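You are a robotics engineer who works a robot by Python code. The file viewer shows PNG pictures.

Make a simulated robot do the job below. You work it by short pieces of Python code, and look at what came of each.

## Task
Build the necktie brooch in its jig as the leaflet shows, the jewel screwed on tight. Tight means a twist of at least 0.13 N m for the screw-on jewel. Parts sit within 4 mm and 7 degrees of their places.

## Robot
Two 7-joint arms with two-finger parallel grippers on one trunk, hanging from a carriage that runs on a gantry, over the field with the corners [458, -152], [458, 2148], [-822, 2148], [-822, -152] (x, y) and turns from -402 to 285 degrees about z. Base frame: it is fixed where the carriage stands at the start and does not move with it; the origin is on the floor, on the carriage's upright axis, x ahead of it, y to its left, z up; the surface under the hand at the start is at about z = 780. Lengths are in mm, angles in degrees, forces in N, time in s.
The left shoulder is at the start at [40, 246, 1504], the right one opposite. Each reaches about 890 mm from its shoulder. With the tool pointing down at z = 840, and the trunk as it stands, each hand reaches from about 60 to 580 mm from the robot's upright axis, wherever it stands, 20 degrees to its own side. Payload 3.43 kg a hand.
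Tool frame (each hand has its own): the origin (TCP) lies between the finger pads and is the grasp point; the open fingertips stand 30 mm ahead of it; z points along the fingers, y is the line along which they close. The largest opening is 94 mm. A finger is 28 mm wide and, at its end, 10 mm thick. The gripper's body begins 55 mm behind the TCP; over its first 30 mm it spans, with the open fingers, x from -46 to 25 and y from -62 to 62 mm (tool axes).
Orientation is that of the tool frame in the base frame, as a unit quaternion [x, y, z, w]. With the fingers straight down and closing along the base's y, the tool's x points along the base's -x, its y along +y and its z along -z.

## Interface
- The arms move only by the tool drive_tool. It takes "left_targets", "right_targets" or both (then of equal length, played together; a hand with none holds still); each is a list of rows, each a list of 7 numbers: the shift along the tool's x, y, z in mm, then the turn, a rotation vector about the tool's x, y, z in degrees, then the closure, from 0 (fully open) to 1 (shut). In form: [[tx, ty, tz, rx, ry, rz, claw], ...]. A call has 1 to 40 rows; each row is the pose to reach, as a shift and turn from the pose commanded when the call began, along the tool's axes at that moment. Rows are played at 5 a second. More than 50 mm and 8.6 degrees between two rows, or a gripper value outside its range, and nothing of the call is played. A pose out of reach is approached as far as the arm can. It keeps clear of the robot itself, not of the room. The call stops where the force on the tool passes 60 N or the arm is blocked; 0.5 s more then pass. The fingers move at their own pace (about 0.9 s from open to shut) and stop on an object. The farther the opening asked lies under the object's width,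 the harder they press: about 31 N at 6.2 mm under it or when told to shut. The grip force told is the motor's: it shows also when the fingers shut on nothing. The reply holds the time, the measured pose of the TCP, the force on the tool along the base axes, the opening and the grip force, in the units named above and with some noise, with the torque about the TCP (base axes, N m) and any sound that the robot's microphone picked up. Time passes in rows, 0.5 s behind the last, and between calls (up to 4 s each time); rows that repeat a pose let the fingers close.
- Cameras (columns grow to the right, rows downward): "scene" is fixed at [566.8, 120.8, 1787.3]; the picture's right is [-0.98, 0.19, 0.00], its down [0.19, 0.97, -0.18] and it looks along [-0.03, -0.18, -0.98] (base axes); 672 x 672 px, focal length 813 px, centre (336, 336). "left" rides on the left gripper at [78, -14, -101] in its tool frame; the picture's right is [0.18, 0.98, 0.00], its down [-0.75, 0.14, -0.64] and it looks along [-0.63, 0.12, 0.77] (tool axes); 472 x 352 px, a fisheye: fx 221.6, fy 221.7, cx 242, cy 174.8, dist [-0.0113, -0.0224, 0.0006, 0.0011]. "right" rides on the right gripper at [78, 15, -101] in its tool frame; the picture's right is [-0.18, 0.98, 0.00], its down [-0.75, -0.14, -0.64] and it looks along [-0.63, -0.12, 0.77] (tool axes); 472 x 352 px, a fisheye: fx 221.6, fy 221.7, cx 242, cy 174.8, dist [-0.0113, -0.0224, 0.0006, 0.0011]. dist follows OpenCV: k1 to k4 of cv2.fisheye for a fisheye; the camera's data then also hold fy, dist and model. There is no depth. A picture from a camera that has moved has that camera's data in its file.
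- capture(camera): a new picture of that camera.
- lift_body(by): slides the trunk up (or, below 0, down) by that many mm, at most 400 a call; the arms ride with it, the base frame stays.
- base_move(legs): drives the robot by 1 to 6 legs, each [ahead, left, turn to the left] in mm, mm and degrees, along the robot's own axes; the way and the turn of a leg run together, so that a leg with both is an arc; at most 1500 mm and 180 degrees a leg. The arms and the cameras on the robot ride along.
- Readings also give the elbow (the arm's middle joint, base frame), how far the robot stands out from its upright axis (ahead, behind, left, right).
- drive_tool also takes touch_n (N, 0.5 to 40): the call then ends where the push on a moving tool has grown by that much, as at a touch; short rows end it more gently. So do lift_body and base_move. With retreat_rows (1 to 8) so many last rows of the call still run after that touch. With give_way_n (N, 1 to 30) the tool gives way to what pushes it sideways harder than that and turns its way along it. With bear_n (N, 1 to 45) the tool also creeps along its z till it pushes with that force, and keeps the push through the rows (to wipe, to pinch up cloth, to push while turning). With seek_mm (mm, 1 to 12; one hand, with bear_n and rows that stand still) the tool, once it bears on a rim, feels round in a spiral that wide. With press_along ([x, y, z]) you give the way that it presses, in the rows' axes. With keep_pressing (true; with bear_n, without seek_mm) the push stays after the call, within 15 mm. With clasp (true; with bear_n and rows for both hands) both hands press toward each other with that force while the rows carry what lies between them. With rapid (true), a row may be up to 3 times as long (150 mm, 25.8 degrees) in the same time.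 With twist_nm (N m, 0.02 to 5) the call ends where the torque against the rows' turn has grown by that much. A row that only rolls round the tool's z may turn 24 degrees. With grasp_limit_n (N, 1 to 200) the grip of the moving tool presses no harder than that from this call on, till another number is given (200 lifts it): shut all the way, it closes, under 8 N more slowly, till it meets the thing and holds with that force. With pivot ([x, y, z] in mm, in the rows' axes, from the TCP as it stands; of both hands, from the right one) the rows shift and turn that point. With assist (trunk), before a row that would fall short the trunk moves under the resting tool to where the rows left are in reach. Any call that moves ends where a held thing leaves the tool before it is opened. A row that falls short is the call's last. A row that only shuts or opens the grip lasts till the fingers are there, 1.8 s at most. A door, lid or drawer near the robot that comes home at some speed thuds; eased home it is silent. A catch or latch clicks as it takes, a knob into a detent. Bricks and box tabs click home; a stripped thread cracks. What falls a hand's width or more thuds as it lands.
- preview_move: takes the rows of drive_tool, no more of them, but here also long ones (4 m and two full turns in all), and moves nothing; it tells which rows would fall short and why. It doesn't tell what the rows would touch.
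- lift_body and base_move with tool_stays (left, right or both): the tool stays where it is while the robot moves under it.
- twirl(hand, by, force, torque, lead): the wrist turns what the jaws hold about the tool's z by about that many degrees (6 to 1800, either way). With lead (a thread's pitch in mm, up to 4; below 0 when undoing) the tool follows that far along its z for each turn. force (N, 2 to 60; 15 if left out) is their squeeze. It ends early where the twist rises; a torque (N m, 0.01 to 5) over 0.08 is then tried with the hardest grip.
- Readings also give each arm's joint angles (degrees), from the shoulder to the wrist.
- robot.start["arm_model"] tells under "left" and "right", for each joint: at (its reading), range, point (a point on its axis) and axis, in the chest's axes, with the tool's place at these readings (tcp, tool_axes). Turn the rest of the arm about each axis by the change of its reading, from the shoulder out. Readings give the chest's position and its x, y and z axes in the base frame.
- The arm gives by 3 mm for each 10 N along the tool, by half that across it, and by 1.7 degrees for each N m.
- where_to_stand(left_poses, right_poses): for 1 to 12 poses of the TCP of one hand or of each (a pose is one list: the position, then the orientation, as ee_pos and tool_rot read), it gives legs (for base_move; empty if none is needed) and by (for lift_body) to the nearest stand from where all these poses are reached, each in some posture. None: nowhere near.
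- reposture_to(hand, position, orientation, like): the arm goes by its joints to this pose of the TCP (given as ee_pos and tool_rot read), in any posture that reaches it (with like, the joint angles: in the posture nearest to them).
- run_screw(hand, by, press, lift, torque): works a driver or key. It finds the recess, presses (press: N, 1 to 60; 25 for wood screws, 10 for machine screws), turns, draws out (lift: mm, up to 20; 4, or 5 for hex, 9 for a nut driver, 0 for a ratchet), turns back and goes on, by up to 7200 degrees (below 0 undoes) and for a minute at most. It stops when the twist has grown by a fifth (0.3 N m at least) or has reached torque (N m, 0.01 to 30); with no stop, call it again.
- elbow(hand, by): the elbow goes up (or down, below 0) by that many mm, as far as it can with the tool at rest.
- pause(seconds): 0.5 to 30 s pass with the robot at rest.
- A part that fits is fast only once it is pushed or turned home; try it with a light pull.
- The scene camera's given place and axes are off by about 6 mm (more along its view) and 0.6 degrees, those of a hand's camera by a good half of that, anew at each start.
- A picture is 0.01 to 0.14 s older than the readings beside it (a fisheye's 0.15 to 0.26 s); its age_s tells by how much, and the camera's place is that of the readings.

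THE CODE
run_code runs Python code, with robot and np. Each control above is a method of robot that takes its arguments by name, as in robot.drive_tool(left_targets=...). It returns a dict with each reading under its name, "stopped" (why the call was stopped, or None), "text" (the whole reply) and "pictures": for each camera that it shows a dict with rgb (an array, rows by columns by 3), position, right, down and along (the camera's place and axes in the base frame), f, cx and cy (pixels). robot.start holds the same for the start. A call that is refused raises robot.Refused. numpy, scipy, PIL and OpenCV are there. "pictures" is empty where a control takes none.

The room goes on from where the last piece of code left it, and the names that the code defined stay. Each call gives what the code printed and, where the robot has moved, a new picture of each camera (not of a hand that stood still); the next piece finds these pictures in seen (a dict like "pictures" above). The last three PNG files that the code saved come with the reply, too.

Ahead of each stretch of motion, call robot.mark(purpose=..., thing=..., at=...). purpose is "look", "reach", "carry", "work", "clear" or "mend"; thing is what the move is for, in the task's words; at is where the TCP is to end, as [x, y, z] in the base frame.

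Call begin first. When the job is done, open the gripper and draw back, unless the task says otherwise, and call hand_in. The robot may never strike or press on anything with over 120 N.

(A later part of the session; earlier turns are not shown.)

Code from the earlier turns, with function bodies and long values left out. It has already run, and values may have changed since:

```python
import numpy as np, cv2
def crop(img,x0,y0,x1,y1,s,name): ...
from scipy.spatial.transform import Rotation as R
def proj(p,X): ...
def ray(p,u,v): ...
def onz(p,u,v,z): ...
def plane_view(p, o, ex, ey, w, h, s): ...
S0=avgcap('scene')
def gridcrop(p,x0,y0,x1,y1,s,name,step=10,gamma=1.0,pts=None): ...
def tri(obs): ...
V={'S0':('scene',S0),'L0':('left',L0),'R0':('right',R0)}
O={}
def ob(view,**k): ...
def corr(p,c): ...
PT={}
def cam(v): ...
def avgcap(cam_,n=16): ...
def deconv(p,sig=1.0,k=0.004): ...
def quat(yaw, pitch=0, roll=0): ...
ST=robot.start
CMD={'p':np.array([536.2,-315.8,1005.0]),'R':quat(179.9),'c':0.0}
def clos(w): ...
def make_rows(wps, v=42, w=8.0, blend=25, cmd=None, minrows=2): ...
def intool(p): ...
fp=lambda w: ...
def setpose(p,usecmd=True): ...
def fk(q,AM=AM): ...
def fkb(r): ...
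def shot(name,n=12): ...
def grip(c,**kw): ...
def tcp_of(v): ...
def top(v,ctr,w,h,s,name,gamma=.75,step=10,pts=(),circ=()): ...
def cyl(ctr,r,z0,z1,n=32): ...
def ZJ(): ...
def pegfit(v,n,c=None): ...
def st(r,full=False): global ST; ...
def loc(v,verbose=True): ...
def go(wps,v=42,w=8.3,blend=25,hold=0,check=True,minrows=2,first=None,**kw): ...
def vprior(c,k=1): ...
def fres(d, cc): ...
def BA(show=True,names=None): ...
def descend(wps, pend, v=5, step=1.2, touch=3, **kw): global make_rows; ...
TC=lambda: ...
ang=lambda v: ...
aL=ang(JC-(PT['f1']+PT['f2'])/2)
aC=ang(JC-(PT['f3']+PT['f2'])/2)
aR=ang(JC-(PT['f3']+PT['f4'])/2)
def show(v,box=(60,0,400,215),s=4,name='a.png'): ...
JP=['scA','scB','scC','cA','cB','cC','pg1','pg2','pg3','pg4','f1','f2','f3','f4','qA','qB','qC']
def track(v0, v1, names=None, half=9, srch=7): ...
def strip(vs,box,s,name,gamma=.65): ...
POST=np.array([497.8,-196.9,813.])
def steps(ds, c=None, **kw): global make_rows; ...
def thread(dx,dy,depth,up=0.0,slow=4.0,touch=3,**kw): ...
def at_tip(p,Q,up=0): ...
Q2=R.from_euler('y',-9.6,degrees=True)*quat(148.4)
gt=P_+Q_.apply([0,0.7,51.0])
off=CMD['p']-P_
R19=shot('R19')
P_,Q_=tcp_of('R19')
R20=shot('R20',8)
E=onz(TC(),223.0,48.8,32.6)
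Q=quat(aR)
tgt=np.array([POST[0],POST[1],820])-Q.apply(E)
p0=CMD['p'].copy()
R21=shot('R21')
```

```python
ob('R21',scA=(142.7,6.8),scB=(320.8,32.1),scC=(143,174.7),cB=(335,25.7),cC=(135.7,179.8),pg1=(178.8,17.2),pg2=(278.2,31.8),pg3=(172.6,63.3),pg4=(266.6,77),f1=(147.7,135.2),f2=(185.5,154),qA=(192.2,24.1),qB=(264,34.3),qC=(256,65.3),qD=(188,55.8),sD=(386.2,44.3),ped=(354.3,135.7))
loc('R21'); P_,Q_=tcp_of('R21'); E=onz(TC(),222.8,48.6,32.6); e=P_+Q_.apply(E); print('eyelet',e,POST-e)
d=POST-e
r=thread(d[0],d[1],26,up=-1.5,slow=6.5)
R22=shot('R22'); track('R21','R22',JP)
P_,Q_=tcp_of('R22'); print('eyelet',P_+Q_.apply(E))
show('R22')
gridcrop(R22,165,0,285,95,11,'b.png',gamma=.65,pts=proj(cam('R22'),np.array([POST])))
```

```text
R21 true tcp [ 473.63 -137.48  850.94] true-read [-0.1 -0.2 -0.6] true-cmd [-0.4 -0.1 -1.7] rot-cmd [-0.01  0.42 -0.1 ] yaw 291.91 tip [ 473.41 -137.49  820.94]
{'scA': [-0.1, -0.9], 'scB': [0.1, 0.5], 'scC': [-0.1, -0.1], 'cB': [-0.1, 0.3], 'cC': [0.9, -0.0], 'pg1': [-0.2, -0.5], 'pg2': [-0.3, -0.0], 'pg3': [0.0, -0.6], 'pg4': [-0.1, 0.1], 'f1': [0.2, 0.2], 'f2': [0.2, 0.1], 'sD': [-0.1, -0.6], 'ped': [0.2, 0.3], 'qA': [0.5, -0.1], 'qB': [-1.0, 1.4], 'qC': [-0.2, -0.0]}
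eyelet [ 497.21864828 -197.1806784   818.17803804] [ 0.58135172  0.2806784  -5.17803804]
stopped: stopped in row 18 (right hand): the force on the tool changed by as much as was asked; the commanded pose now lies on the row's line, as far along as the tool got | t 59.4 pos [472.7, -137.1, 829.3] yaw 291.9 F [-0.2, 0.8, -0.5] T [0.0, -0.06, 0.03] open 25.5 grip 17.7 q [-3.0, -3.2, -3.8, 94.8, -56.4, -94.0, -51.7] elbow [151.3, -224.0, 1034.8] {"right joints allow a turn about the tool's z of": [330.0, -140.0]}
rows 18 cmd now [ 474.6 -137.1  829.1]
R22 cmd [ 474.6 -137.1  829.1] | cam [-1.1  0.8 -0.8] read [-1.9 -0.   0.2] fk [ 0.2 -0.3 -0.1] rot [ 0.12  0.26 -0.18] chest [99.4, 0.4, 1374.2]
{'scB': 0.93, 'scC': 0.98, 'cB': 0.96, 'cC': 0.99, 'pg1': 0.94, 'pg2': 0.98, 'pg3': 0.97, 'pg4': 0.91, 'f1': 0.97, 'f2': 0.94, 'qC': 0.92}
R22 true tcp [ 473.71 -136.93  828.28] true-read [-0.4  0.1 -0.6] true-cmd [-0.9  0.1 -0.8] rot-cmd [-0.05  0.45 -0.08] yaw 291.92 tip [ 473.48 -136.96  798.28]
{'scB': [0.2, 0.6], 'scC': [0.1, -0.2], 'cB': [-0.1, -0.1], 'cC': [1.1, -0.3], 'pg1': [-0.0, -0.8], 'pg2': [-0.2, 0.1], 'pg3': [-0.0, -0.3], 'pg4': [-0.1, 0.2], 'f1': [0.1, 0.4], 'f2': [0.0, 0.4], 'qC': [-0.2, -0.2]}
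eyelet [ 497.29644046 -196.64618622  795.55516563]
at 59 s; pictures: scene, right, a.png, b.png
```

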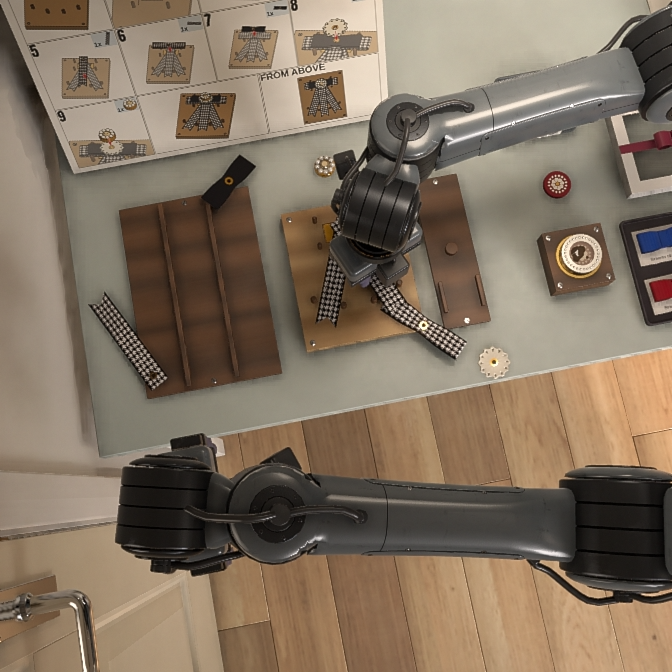

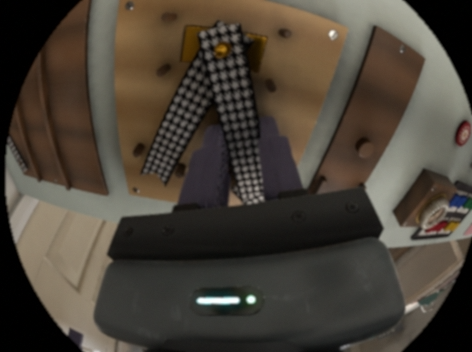

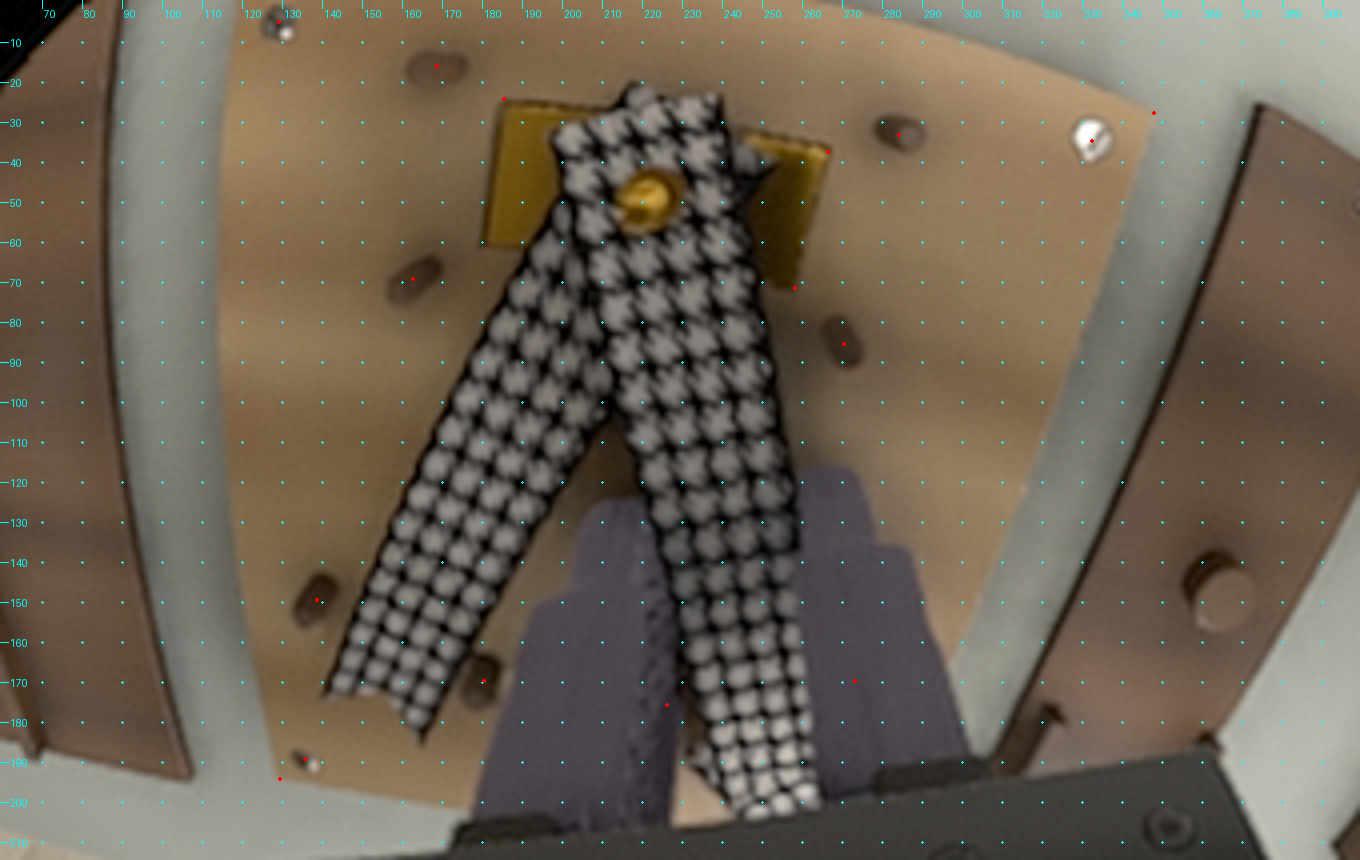

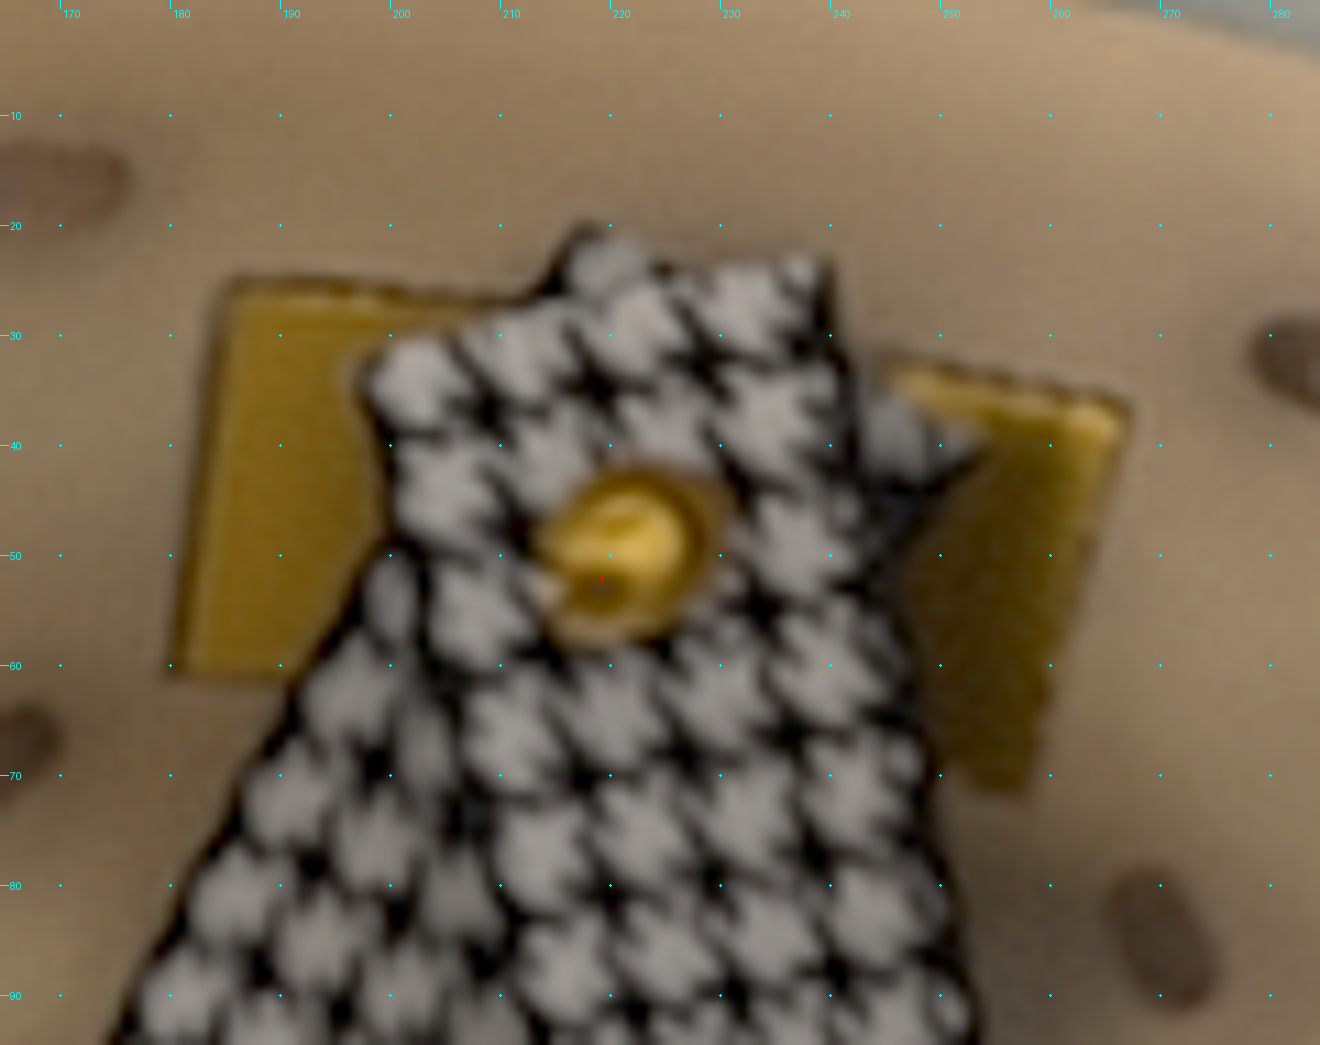

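```python
robot.mark(purpose='clear',thing='second ribbon tail',at=CMD['p'].tolist())
grip(clos(35))
tm=(PT['t1a']+PT['t1b'])/2; e1=onz(cam('S0'),153,375,783.5); tm=(onz(cam('S0'),*O['t1a']['S0'],776)+onz(cam('S0'),*O['t1b']['S0'],776))/2
u1=e1-tm; yaw1=ang(u1); print(e1,tm,np.linalg.norm(u1),yaw1); u1/=np.linalg.norm(u1); g1=e1-36*u1; print(g1)
robot.mark(purpose='reach',thing='third ribbon tail',at=[g1[0],g1[1],814])
p0=CMD['p'].copy()
wps=[(p0+[0,0,42],quat(287),None),([648,-160,872],quat(135),clos(38))]
rows,path=make_rows(wps,25,8.4,18); n=len(rows)
sm=lambda t:t*t*(3-2*t)
lrows=[[round(125*sm(min(1,(i+1)/12)),2),0,0,0,0,0,0] for i in range(n)]
print(robot.preview_move(left_targets=lrows,right_targets=rows)['text'])
go(wps,v=25,w=8.4,blend=18,left_targets=lrows)
print(ST['left_ee_pos'],ST['stands out'])
```

```text
stopped: None | t 60.2 pos [472.7, -137.0, 829.3] yaw 291.9 F [0.2, -0.9, 0.4] T [0.01, 0.03, -0.02] open 34.7 grip 0.1 q [-3.0, -3.2, -3.8, 94.8, -56.4, -94.0, -51.7] elbow [151.3, -224.0, 1034.8] {'right_mean force': [0.03, -0.22, 0.03], "right joints allow a turn about the tool's z of": [330.0, -140.0]}
[766.03316928 -58.50455131 783.5       ] [ 824.59171442 -172.96541138  776.        ] 128.78913656355633 117.09443168952492
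[782.4018451  -90.49941573 781.40354989]
every row is in reach
stopped: None | t 64.9 pos [645.0, -159.8, 873.1] yaw 135.1 F [-0.3, 0.3, 0.0] T [0.01, 0.0, 0.01] open 37.7 grip 0.0 q [21.5, -3.8, -11.2, 71.6, 13.2, -93.9, 43.6] elbow [290.6, -213.8, 1072.5] {"right joints allow a turn about the tool's z of": [170.0, -330.0]}
rows 22 fk-cmd [-2.5  0.4  0.8]
[570.8, 109.4, 972.1] [600.0, 94.0, 310.0, 307.0]
at 65 s; pictures: scene, right, left
```

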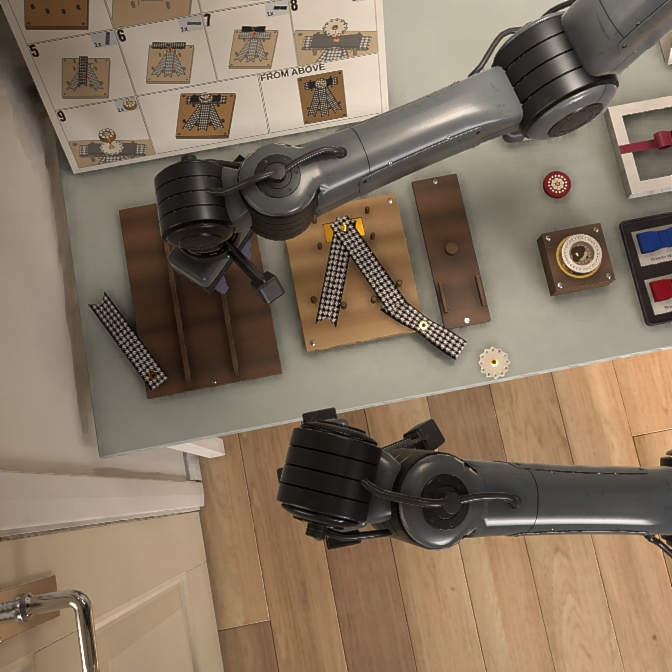

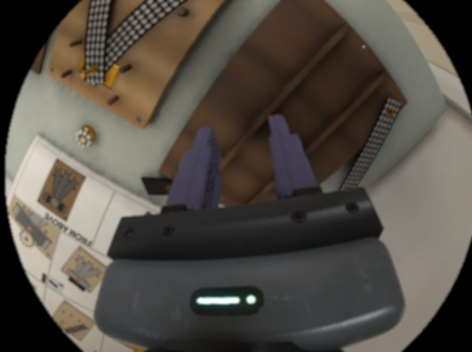

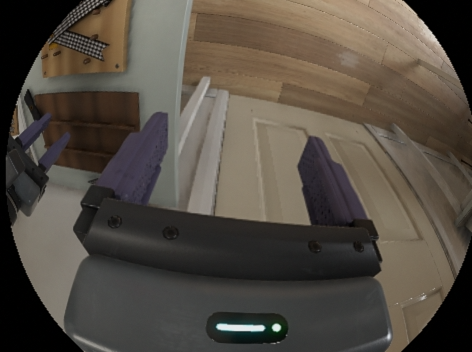

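```python
S6=avgcap('scene',8); V['S6']=('scene',S6)
top('S6',[490,-135,792],220,240,5,'c.png',pts=[POST[:2]]+[POST[:2]-128*np.array([np.cos(np.radians(a)),np.sin(np.radians(a))]) for a in (aL,aC,aR)])
def basemove(leg,**kw):
    c0,A0=np.array(ST['chest position']),np.array(ST['chest axes'])
    r=robot.base_move(legs=[leg],**kw); st(r)
    c1,A1=np.array(r['chest position']),np.array(r['chest axes']); dR=R.from_euler('z',np.arctan2(A1[0,1],A1[0,0])-np.arctan2(A0[0,1],A0[0,0]))
    d=c1+dR.apply(CMD['p']-c0); CMD['p']=np.array([d[0],d[1],CMD['p'][2]]); CMD['R']=dR*CMD['R']; print(r['robot x, y, heading'],r['chest position'],r['stands out'],CMD['p'])
    return r
r=basemove([108,70,0])
if r['stopped'] is None:
    Q1=quat(yaw1,3.3)
    go([(g1-Q1.apply([0,0,52]),Q1,clos(36))],v=12,w=6,hold=1,touch_n=None) if False else go([(g1-Q1.apply([0,0,52]),Q1,clos(38))],v=12,w=6,hold=1)
    print(ST['stands out'],ST['chest position'])
    R23=shot('R23')
    gridcrop(R23,120,0,400,215,4.8,'a.png',gamma=.75,pts=proj(cam('R23'),np.array([e1]+[PT[k] for k in ('t1a','t1b','trs','trC')])))
```

```text
stopped: None | t 66.5 pos [758.0, -92.3, 872.5] yaw 135.3 F [-0.4, -0.4, 0.7] T [-0.02, 0.01, 0.04] open 37.7 grip 0.0 q [21.6, -3.8, -11.2, 71.6, 13.1, -93.9, 43.5] elbow [401.6, -149.2, 1074.5] {}
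[208.5, 69.6, 0.3] [208.5, 67.5, 1374.4] [600.0, 94.0, 311.0, 307.0] [758.5160372  -92.84499937 872.        ]
stopped: None | t 68.1 pos [782.1, -91.1, 834.6] yaw 117.2 F [-0.4, 0.6, 0.4] T [0.0, 0.04, 0.01] open 37.7 grip 0.0 q [28.6, -7.8, -4.0, 54.6, 18.6, -85.0, 51.8] elbow [437.2, -132.3, 1095.1] {"right joints allow a turn about the tool's z of": [240.0, -360.0]}
rows 7 fk-cmd [-2.  -0.2  0.3]
[630.0, 94.0, 310.0, 311.0] [208.7, 67.7, 1374.4]
R23 cmd [783.8 -93.2 833.3] | cam [-0.9  0.3 -0.1] read [-1.7  2.1  1.3] fk [-2.  -0.2  0.3] rot [0.15 0.39 0.11] chest [208.7, 67.7, 1374.4]
at 68 s; pictures: scene, right, left, c.png, a.png
```

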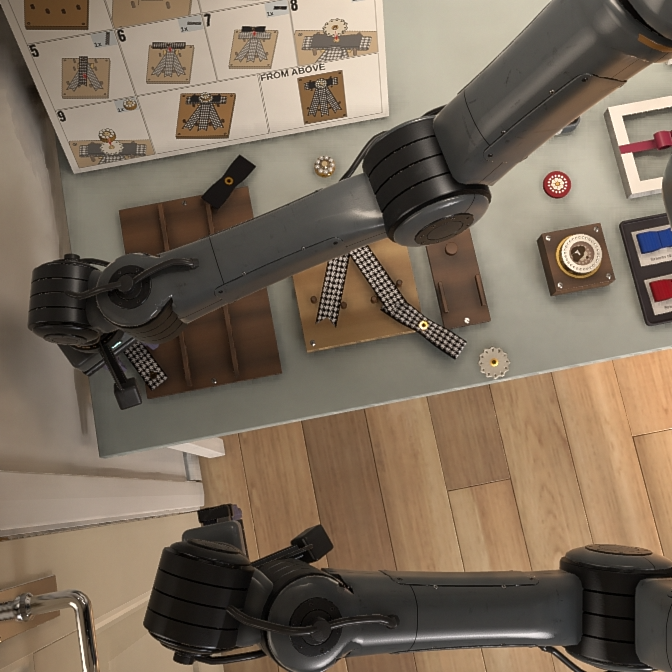

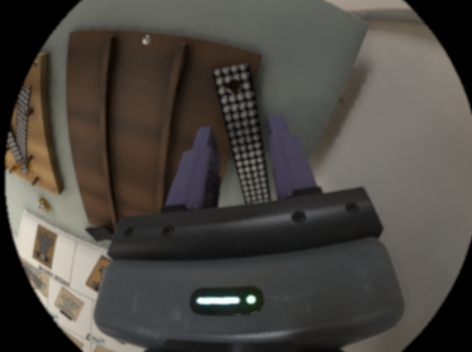

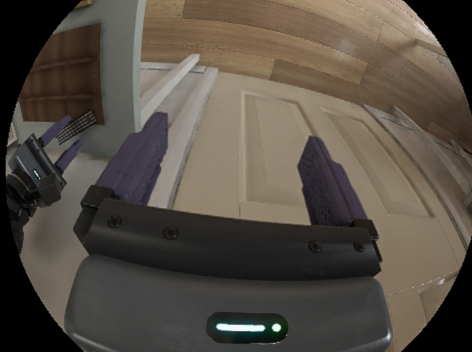

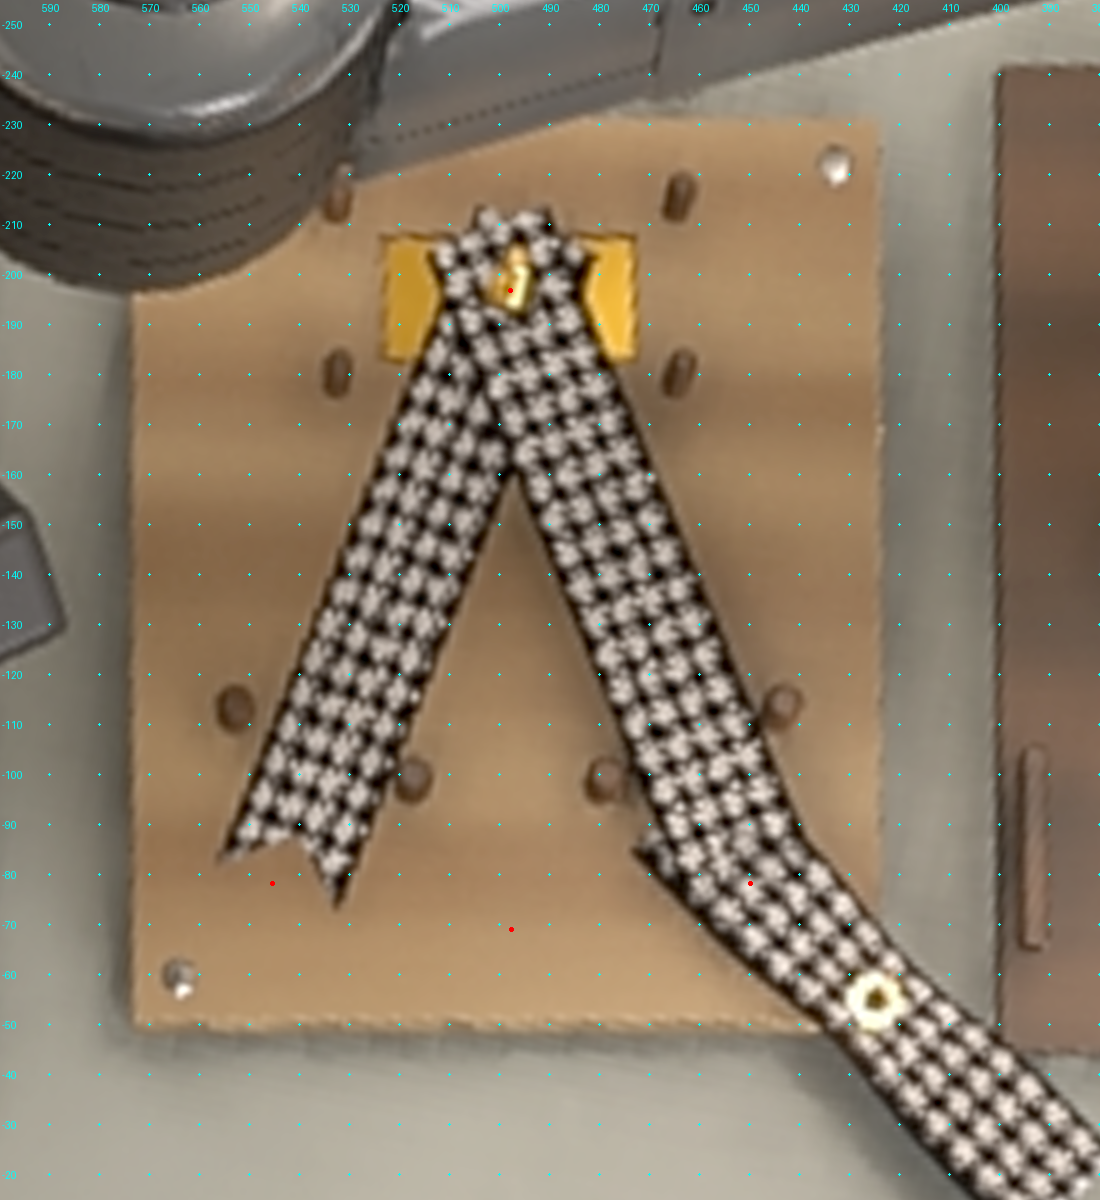

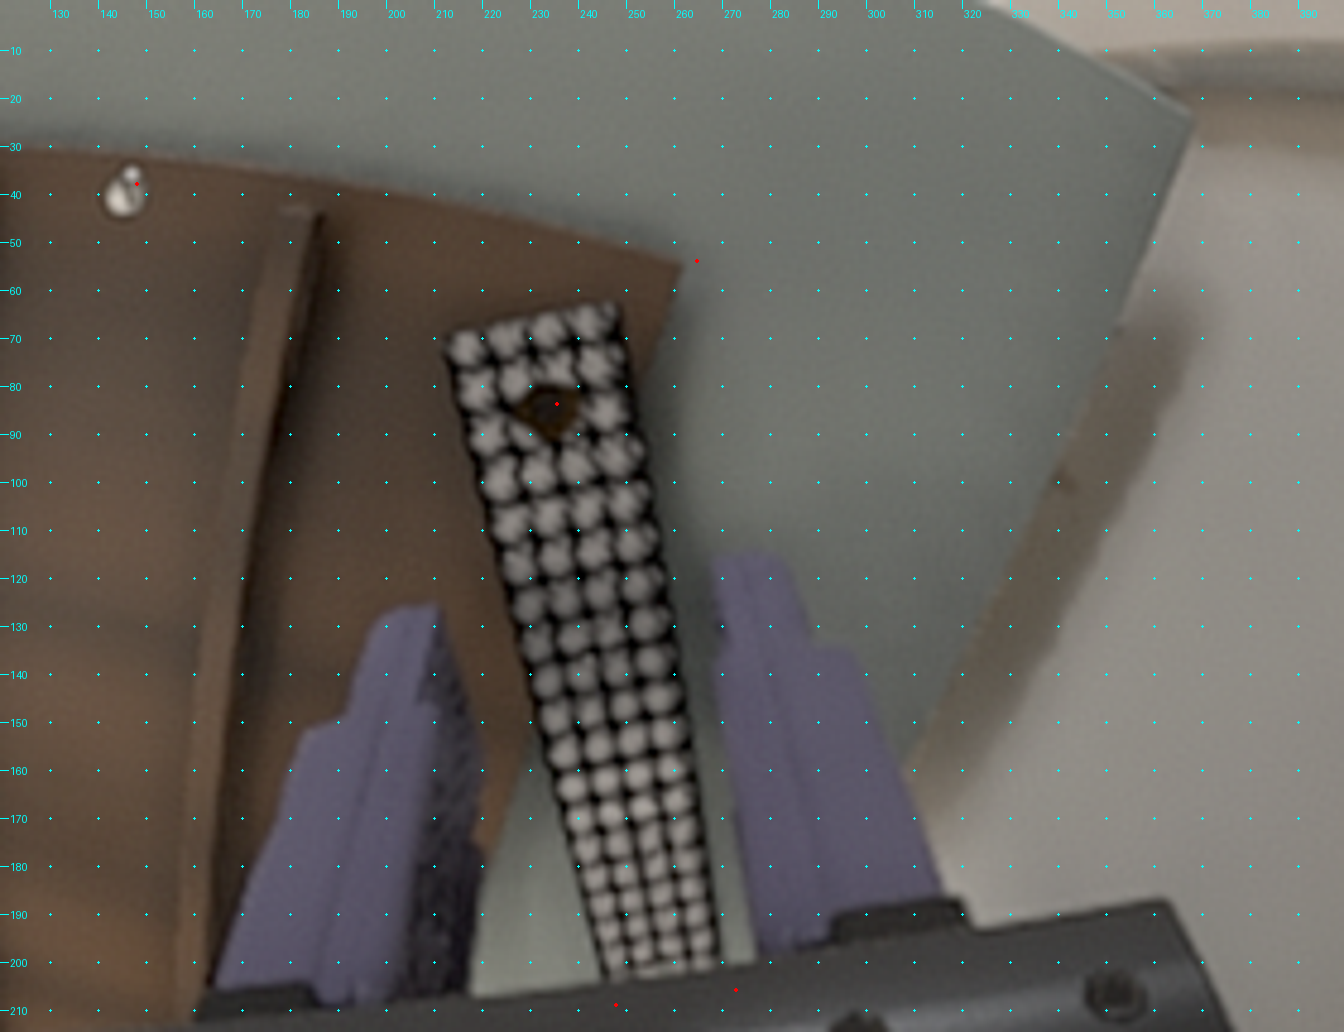

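```python
ob('R23',trs=(145.6,39.4),trC=(262,54.4),e1=(233.6,85),t1c=(211.6,69.2),t1d=(248.4,61.7),tbl=(368.3,23.6))
ob('S0',t1c=(167.3,377.5),t1d=(151.2,390),tbl=(99.3,457))
ob('R18',t1d=(328.3,173.5))
BA(names=['e1','t1c','t1d','t1a','t1b','trC','tbl','cA'])
P_,Q_=tcp_of('R23'); print([Q_.inv().apply(PT[k]-P_).round(1) for k in ('e1','t1a','t1b','t1c','t1d','trC')])
gridcrop(R23,320,0,440,120,8,'a.png',gamma=1)
gridcrop(S0,90,430,230,530,9,'b.png',gamma=1)
s=cam('S0');c=cam('R23')
print([onz(s,*uv,0).round() for uv in ((198.5,456),(201.5,481),(203.5,504),(199,511),(222,672))])
top('R23',[785,-95,780],90,130,8,'c.png')
```

```text
scene [ 3.31  1.08  5.12  0.1  -0.31  0.14] +- [2.43 2.67 1.8  0.15 0.13 0.1 ]
left [ 0.86  1.22  1.85 -0.11  0.21  0.22] +- [1.4  1.53 1.7  0.21 0.21 0.21]
right [ 0.08  0.56 -1.8  -0.17 -0.24 -0.12] +- [0.24 0.67 0.75 0.09 0.09 0.09]
finger dx,dz [ 2.48 -0.03]
cA [ 573.3 -233.   788.5] [0.3 0.3 1.1] {}
t1a [ 812.1 -178.5  778.9] [1.  1.  2.6] {}
t1b [ 834.8 -165.8  779.9] [1.1 1.  2.6] {}
bwb [473.7 -84.7 795.2] [0.3 0.4 1.1] {'R13': [1.1, 0.8]}
pB [ 472.7 -217.2  790.9] [0.3 0.3 1.3] {'R0': [-1.2, 0.8]}
kA [ 524.4 -184.9  788.3] [0.4 0.3 1.2] {'R2': [0.2, -1.3]}
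e1 [765.6 -59.  784.5] [0.6 0.6 1.4] {}
tsB [ 338.7 -246.3  778.9] [0.5 0.5 1.5] {'R0': [0.3, -1.4]}
qB [ 472.7 -208.9  787.6] [0.3 0.3 1.9] {'R13': [0.3, 1.1], 'R16': [-0.1, -1.8], 'R17': [-0.2, -1.8]}
trC [778.5 -32.  779.7] [0.6 0.6 1.3] {}
rg [663.9 -37.7 785.1] [0.6 0.5 1.5] {'L0': [1.9, 0.5]}
t1c [748.  -51.2 787.7] [0.6 0.6 2. ] {}
t1d [770.9 -40.4 783.4] [0.6 0.6 1.3] {}
tbl [847.6  27.6 775. ] [1.  0.8 1.9] {}
R0 [ 438.9 -314.5 1005. ] [1.6 0.7 0.7] [-0.04  0.02  0.03]
R1 [ 536.5 -314.7 1004. ] [-0.9  1.2 -1.4] [ 0.13  0.18 -0.04]
R2 [ 496.2 -204.5  865.6] [0.3 0.1 0.1] [-0.05 -0.11 -0.1 ]
R3 [ 501.2 -205.7  828.9] [ 0.   0.6 -0.1] [-0.09  0.1  -0.05]
R5 [ 501.3 -231.9  849.6] [ 0.7  2.4 -0.9] [-0.16 -0.29 -0.08]
R6 [ 499.3 -199.5  835. ] [-1.4 -1.6 -0.6] [ 0.25  0.09 -1.82]
R7 [ 496.1 -196.5  828.2] [-0.5 -0.6 -0.5] [-0.02  0.03  0.21]
R8 [ 497.1 -197.8  828.7] [ 0.1 -0.2  0. ] [-0.01  0.06  0.15]
R9 [ 494.7 -197.3  823.4] [-0.4 -0.5  0. ] [-0.01  0.02  0.21]
R10 [ 322.6 -189.6  839.1] [ 0.2 -1.1  0.5] [-0.15  0.03  0.01]
R11 [ 312.9 -183.6  809.8] [-0.2 -0.  -0.7] [-0.   -0.01  0.07]
R12 [ 314.  -185.6  810.3] [-0.2  0.6 -0. ] [ 0.06  0.02 -0.13]
R13 [ 524.9 -132.9  849.5] [ 0.1 -1.1  1.6] [ 0.04 -0.15  0.38]
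R14 [ 523.6 -131.1  845.1] [ 0.3 -0.7  0.1] [-0.01 -0.03 -0.05]
R15 [ 522.6 -129.8  843.1] [-0.1  0.3 -0.3] [-0.01 -0.02  0.02]
R16 [ 523.6 -131.3  824.8] [-0.2 -0.1  1. ] [ 0.   -0.05 -0.04]
R17 [ 523.6 -131.5  823.7] [-0.2  0.1 -0.1] [ 0.02  0.04 -0.02]
R18 [650.2 -65.  841.8] [ 0.   0.3 -0. ] [0.04 0.01 0.01]
R19 [651.4 -64.6 823.7] [-0.6 -0.2 -0.3] [-0.01  0.06 -0.03]
R21 [ 473.6 -137.5  851.1] [-0.1 -0.2 -0.5] [-0.08  0.11 -0.07]
R22 [ 473.7 -137.   828.5] [-0.4  0.1 -0.4] [-0.12  0.13  0.09]
R23 [783.  -92.4 833.5] [ 0.5  0.4 -0.2] [ 0.07 -0.12 -0.22]
[array([34.5, -0.2, 51.3]), array([-93.2, -13. ,  48.8]), array([-92.1,  13. ,  47.8]), array([ 49.6, -12.3,  49.1]), array([48.6, 12.9, 53.3]), array([52.3, 23.5, 57.2])]
[array([854.,  -6.,   0.]), array([856.,  48.,   0.]), array([860.,  97.,   0.]), array([871., 110.,   0.]), array([877., 441.,   0.])]
at 68 s; pictures: a.png, b.png, c.png
```

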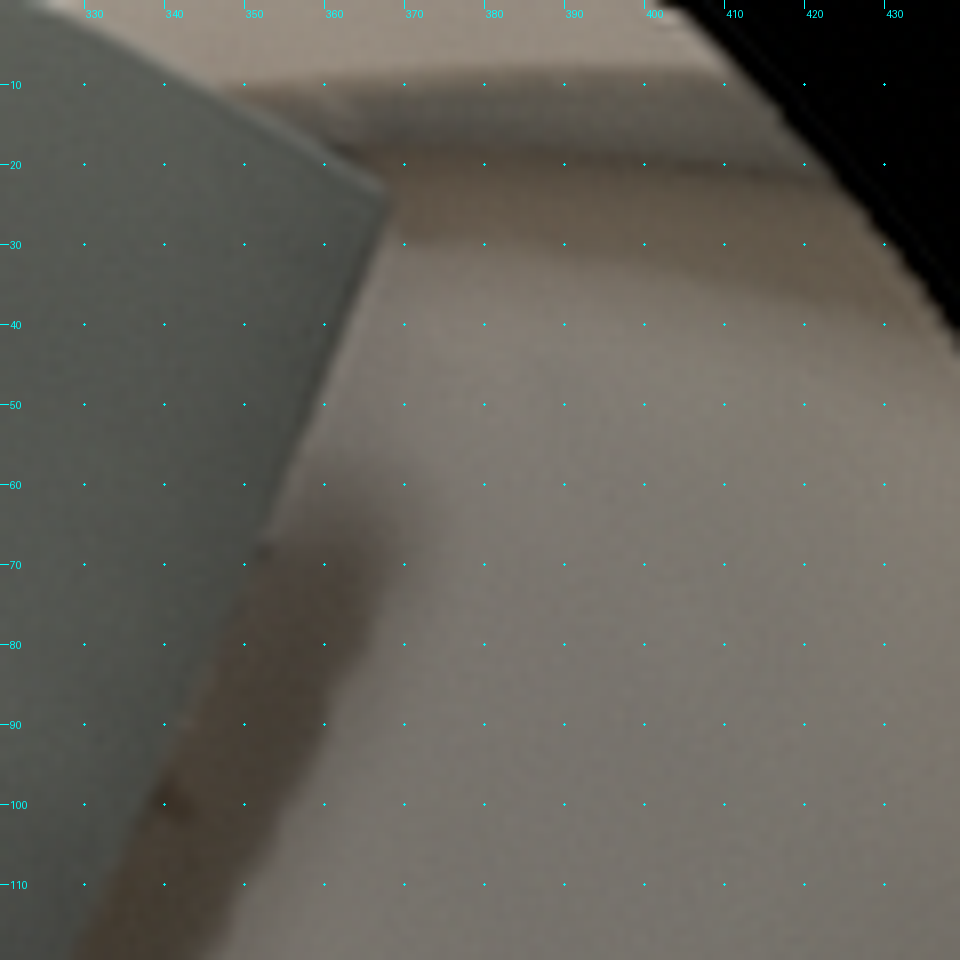

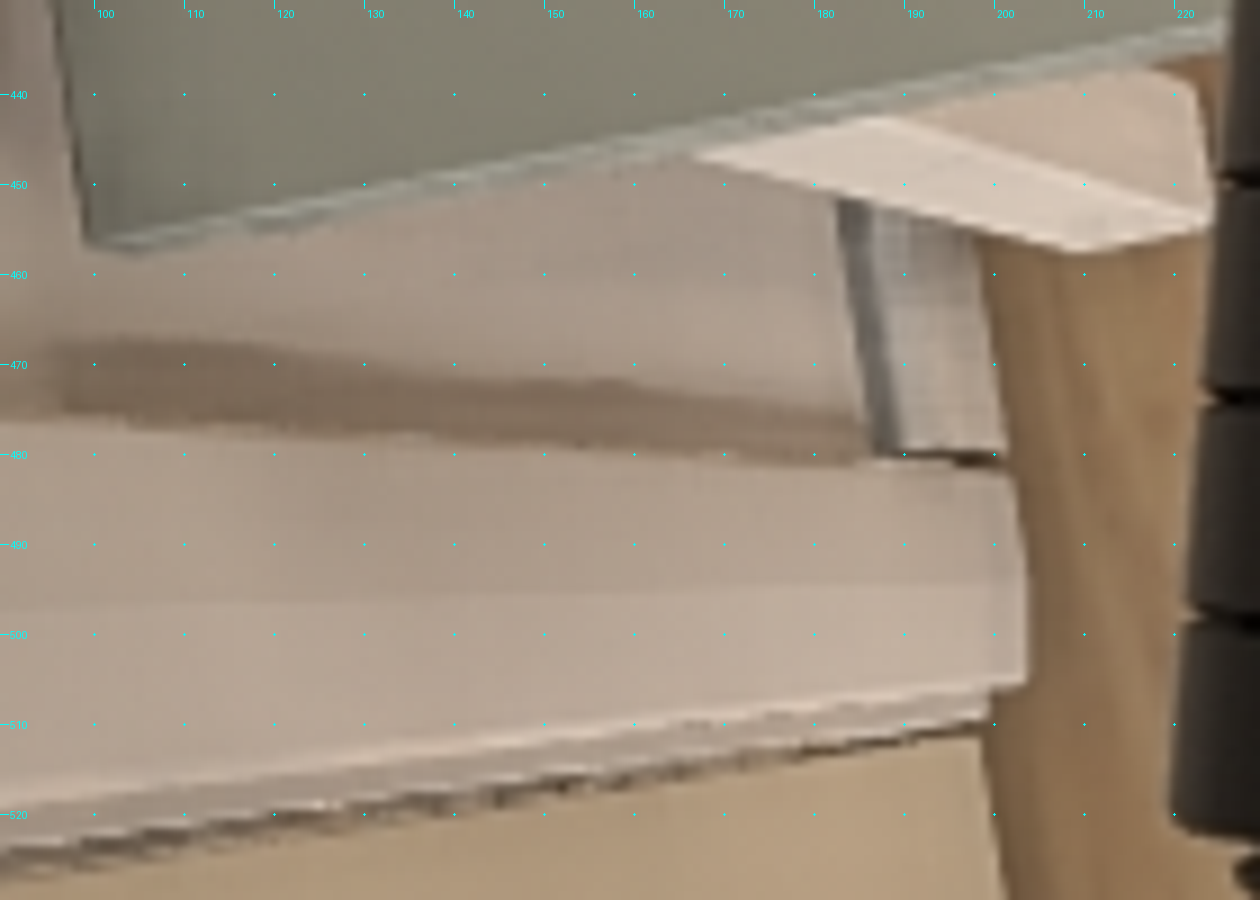

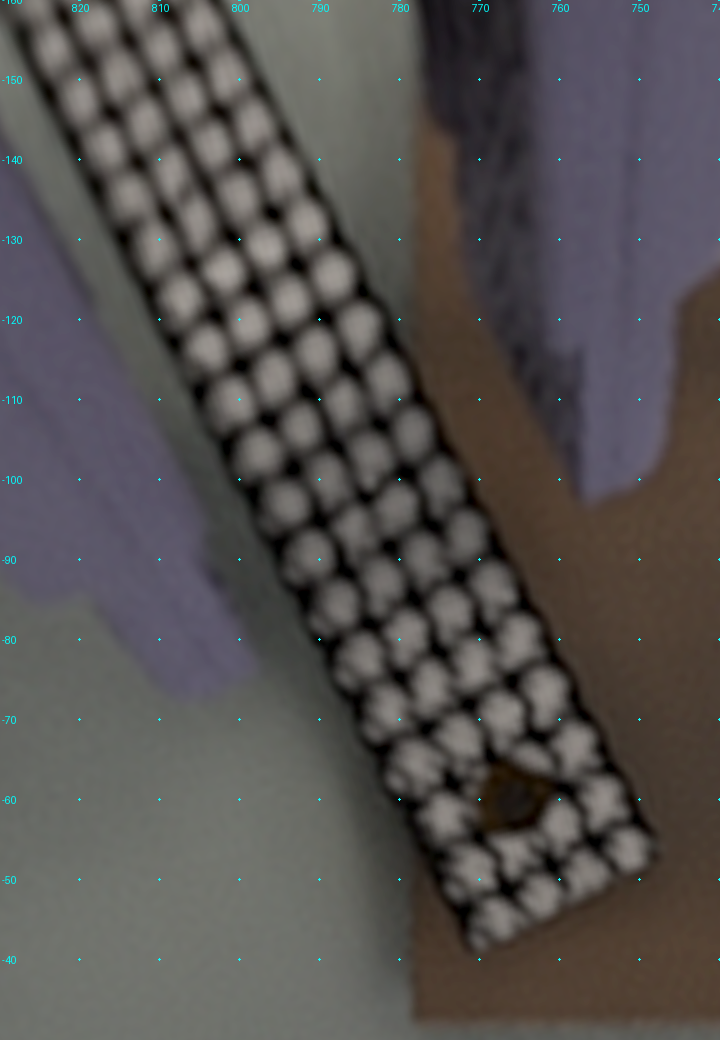

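```python
Q1=R.from_euler('y',4.4,degrees=True)*quat(117.1)
gt=P_+Q_.apply([0,-0.1,51.5]); off=CMD['p']-P_; off[:2]*=.7; print(gt,off)
r=descend([(gt+off-Q1.apply([0,0,37]),Q1,clos(34))],gt+off-Q1.apply([0,0,26]),step=1.1)
print(ST['stands out'])
R24=shot('R24',8); track('R23','R24',['trs','trC','t1c','t1d','e1','tbl'])
P_,Q_=tcp_of('R24'); print([Q_.inv().apply(PT[k]-P_).round(1) for k in ('e1','t1a','t1b','t1c','t1d','trC')])
ez=Q_.inv().apply(PT['e1']-P_)
if r['stopped'] and ez[2]<34.5 and abs(ez[1])<2.5:
    grip(1.0,grasp_limit_n=20)
    R25=shot('R25',8)
    gridcrop(R25,150,20,340,215,6,'a.png',gamma=.6)
else: gridcrop(R24,150,20,340,215,6,'a.png',gamma=.6)
```

```text
[781.30805393 -89.60786173 782.11528132] [ 0.5453762  -0.5335995  -0.19481726]
stopped: stopped in row 11 (right hand): the force on the tool changed by as much as was asked; the commanded pose now lies on the row's line, as far along as the tool got | t 70.9 pos [783.5, -87.7, 814.5] yaw 117.3 F [0.3, 1.5, -0.1] T [-0.05, 0.0, 0.0] open 34.6 grip 0.0 q [32.6, -8.0, -5.9, 45.0, 18.5, -82.3, 53.9] elbow [456.7, -128.0, 1108.6] {"right joints allow a turn about the tool's z of": [160.0, -310.0]}
rows 15 cmd now [784.4 -90.1 814.7]
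[636.0, 94.0, 310.0, 311.0]
R24 cmd [784.4 -90.1 814.7] | cam [-0.8  1.5 -0.6] read [-0.9  2.4 -0.2] fk [-1.8  1.4  0.3] rot [0.31 0.05 0.31] chest [208.7, 67.8, 1374.3]
{'e1': 0.97, 'trC': 0.99, 't1c': 0.98, 't1d': 0.98, 'tbl': 0.94}
R24 true tcp [784.34 -88.87 815.06] true-read [ 1.  -0.1  0.4] true-cmd [-0.   1.3  0.4] rot-cmd [ 0.36 -0.21 -0.02] yaw 117.02 tip [782.15 -88.69 785.14]
{'e1': [0.2, -0.2], 'trC': [-0.3, -0.6], 't1c': [-0.1, 0.1], 't1d': [0.1, 0.3], 'tbl': [0.3, 0.2]}
[array([33.9, -1.1, 32.1]), array([-93.8, -14. ,  33.4]), array([-92.7,  11.9,  30.9]), array([ 49. , -13.4,  30.2]), array([48.1, 12.1, 32.9]), array([51.9, 22.9, 36. ])]
stopped: None | t 71.9 pos [783.0, -87.9, 814.8] yaw 117.2 F [-1.0, -0.2, 0.2] T [0.0, -0.01, 0.02] open 25.6 grip 18.4 q [32.7, -7.9, -6.0, 44.9, 18.6, -82.5, 53.9] elbow [456.7, -128.0, 1108.6] {'right_mean force': [-0.3, -0.08, 0.51], "right joints allow a turn about the tool's z of": [160.0, -310.0]}
R25 cmd [784.4 -90.1 814.7] | cam [-0.8  1.3  0.4] read [-1.4  2.2  0.1] fk [-1.9  0.3  0.7] rot [0.24 0.21 0.21] chest [208.7, 67.8, 1374.4]
at 72 s; pictures: scene, right, a.png
```

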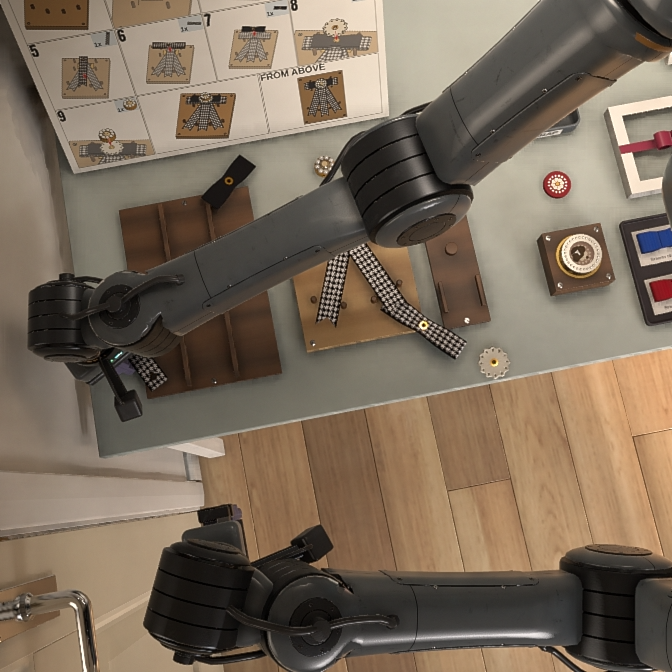

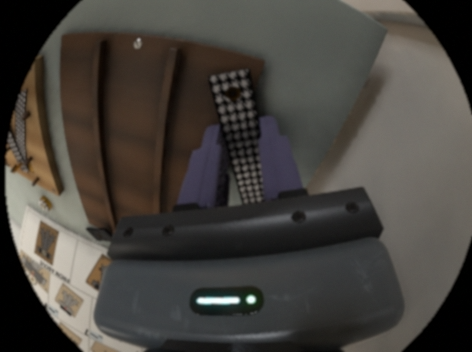

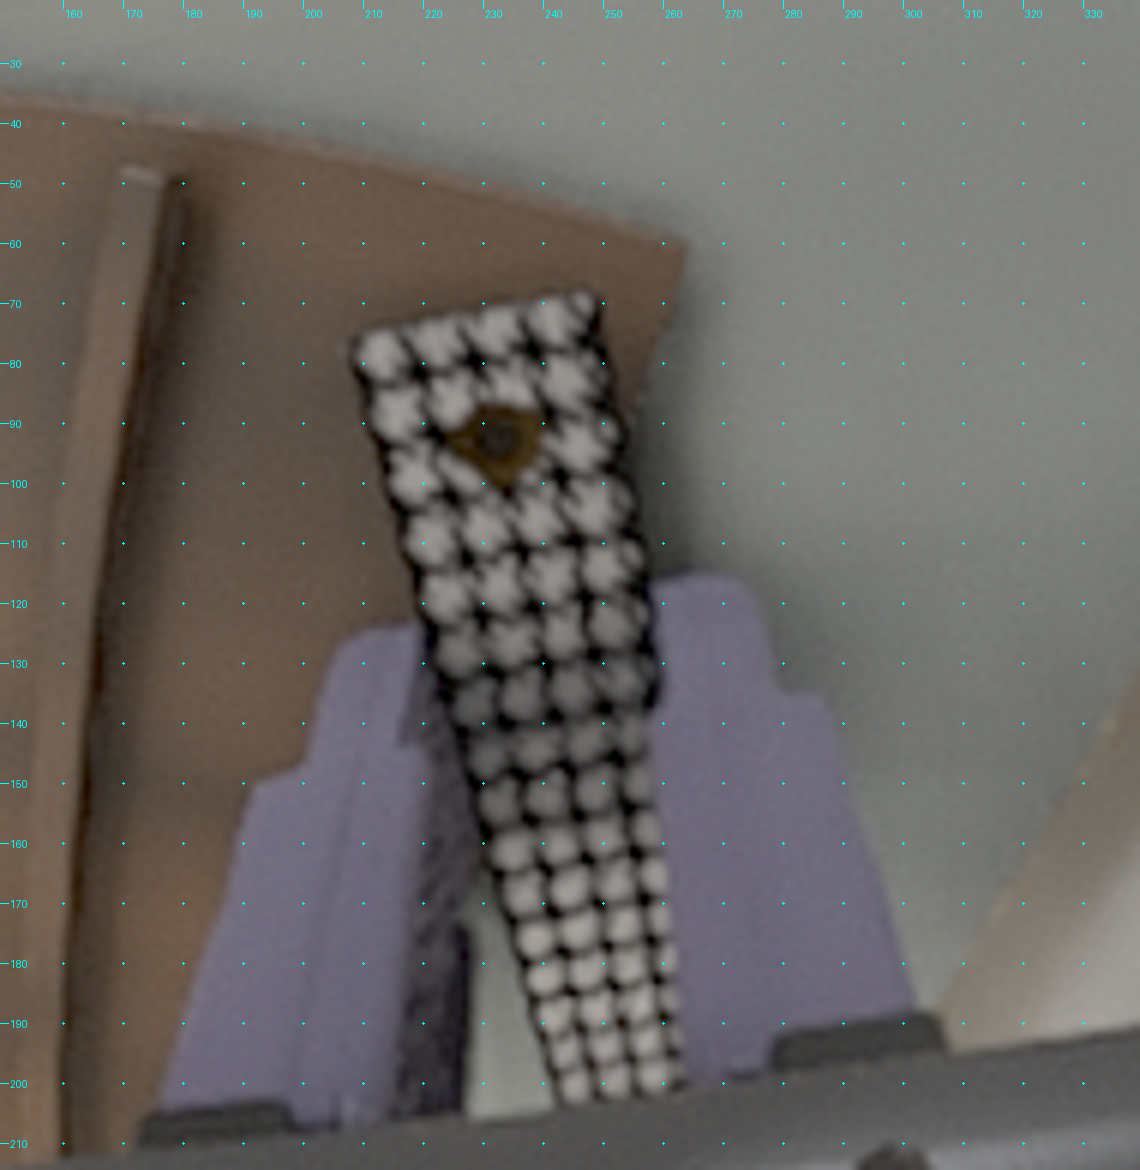

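```python
POST=np.array([497.65,-196.85,813.])
E=onz(TC(),232.6,92.6,32.1); print(E)
Q=quat(aC); tgt=np.array([POST[0],POST[1],820.5])-Q.apply(E)+[1.2,-0.4,0]; print(tgt)
robot.mark(purpose='carry',thing='third ribbon tail onto the post, middle lane',at=(tgt-[0,0,23]).tolist())
p0=CMD['p'].copy()
go([(p0+[-10,0,46],R.from_euler('y',2,degrees=True)*quat(119),None),(tgt+[0,0,12],quat(aC-3),None),(tgt,Q,None)],v=24,w=8.4,blend=20,hold=2)
R26=shot('R26')
show('R26')
gridcrop(R26,170,45,290,140,11,'b.png',gamma=.65,pts=proj(cam('R26'),np.array([POST])))
```

```text
[35.03982695  0.04514756 32.1       ]
[ 498.8380535 -162.210146   852.6      ]
stopped: None | t 76.9 pos [496.7, -163.0, 854.7] yaw 270.2 F [0.5, 0.4, -0.7] T [0.01, -0.02, -0.03] open 25.6 grip 18.6 q [-21.6, -9.0, 12.0, 116.6, -43.1, -95.4, -61.6] elbow [155.3, -130.1, 1052.2] {'right_mean force': [-0.18, -0.23, -0.34], "right joints allow a turn about the tool's z of": [300.0, -20.0]}
rows 24 fk-cmd [-2.  -1.6  1.9]
R26 cmd [ 498.8 -162.2  852.6] | cam [-0.7  0.6  1.7] read [-2.1 -0.8  2.1] fk [-2.  -1.6  1.9] rot [0.15 0.35 0.1 ] chest [208.7, 67.9, 1374.4]
at 77 s; pictures: scene, right, a.png, b.png
```

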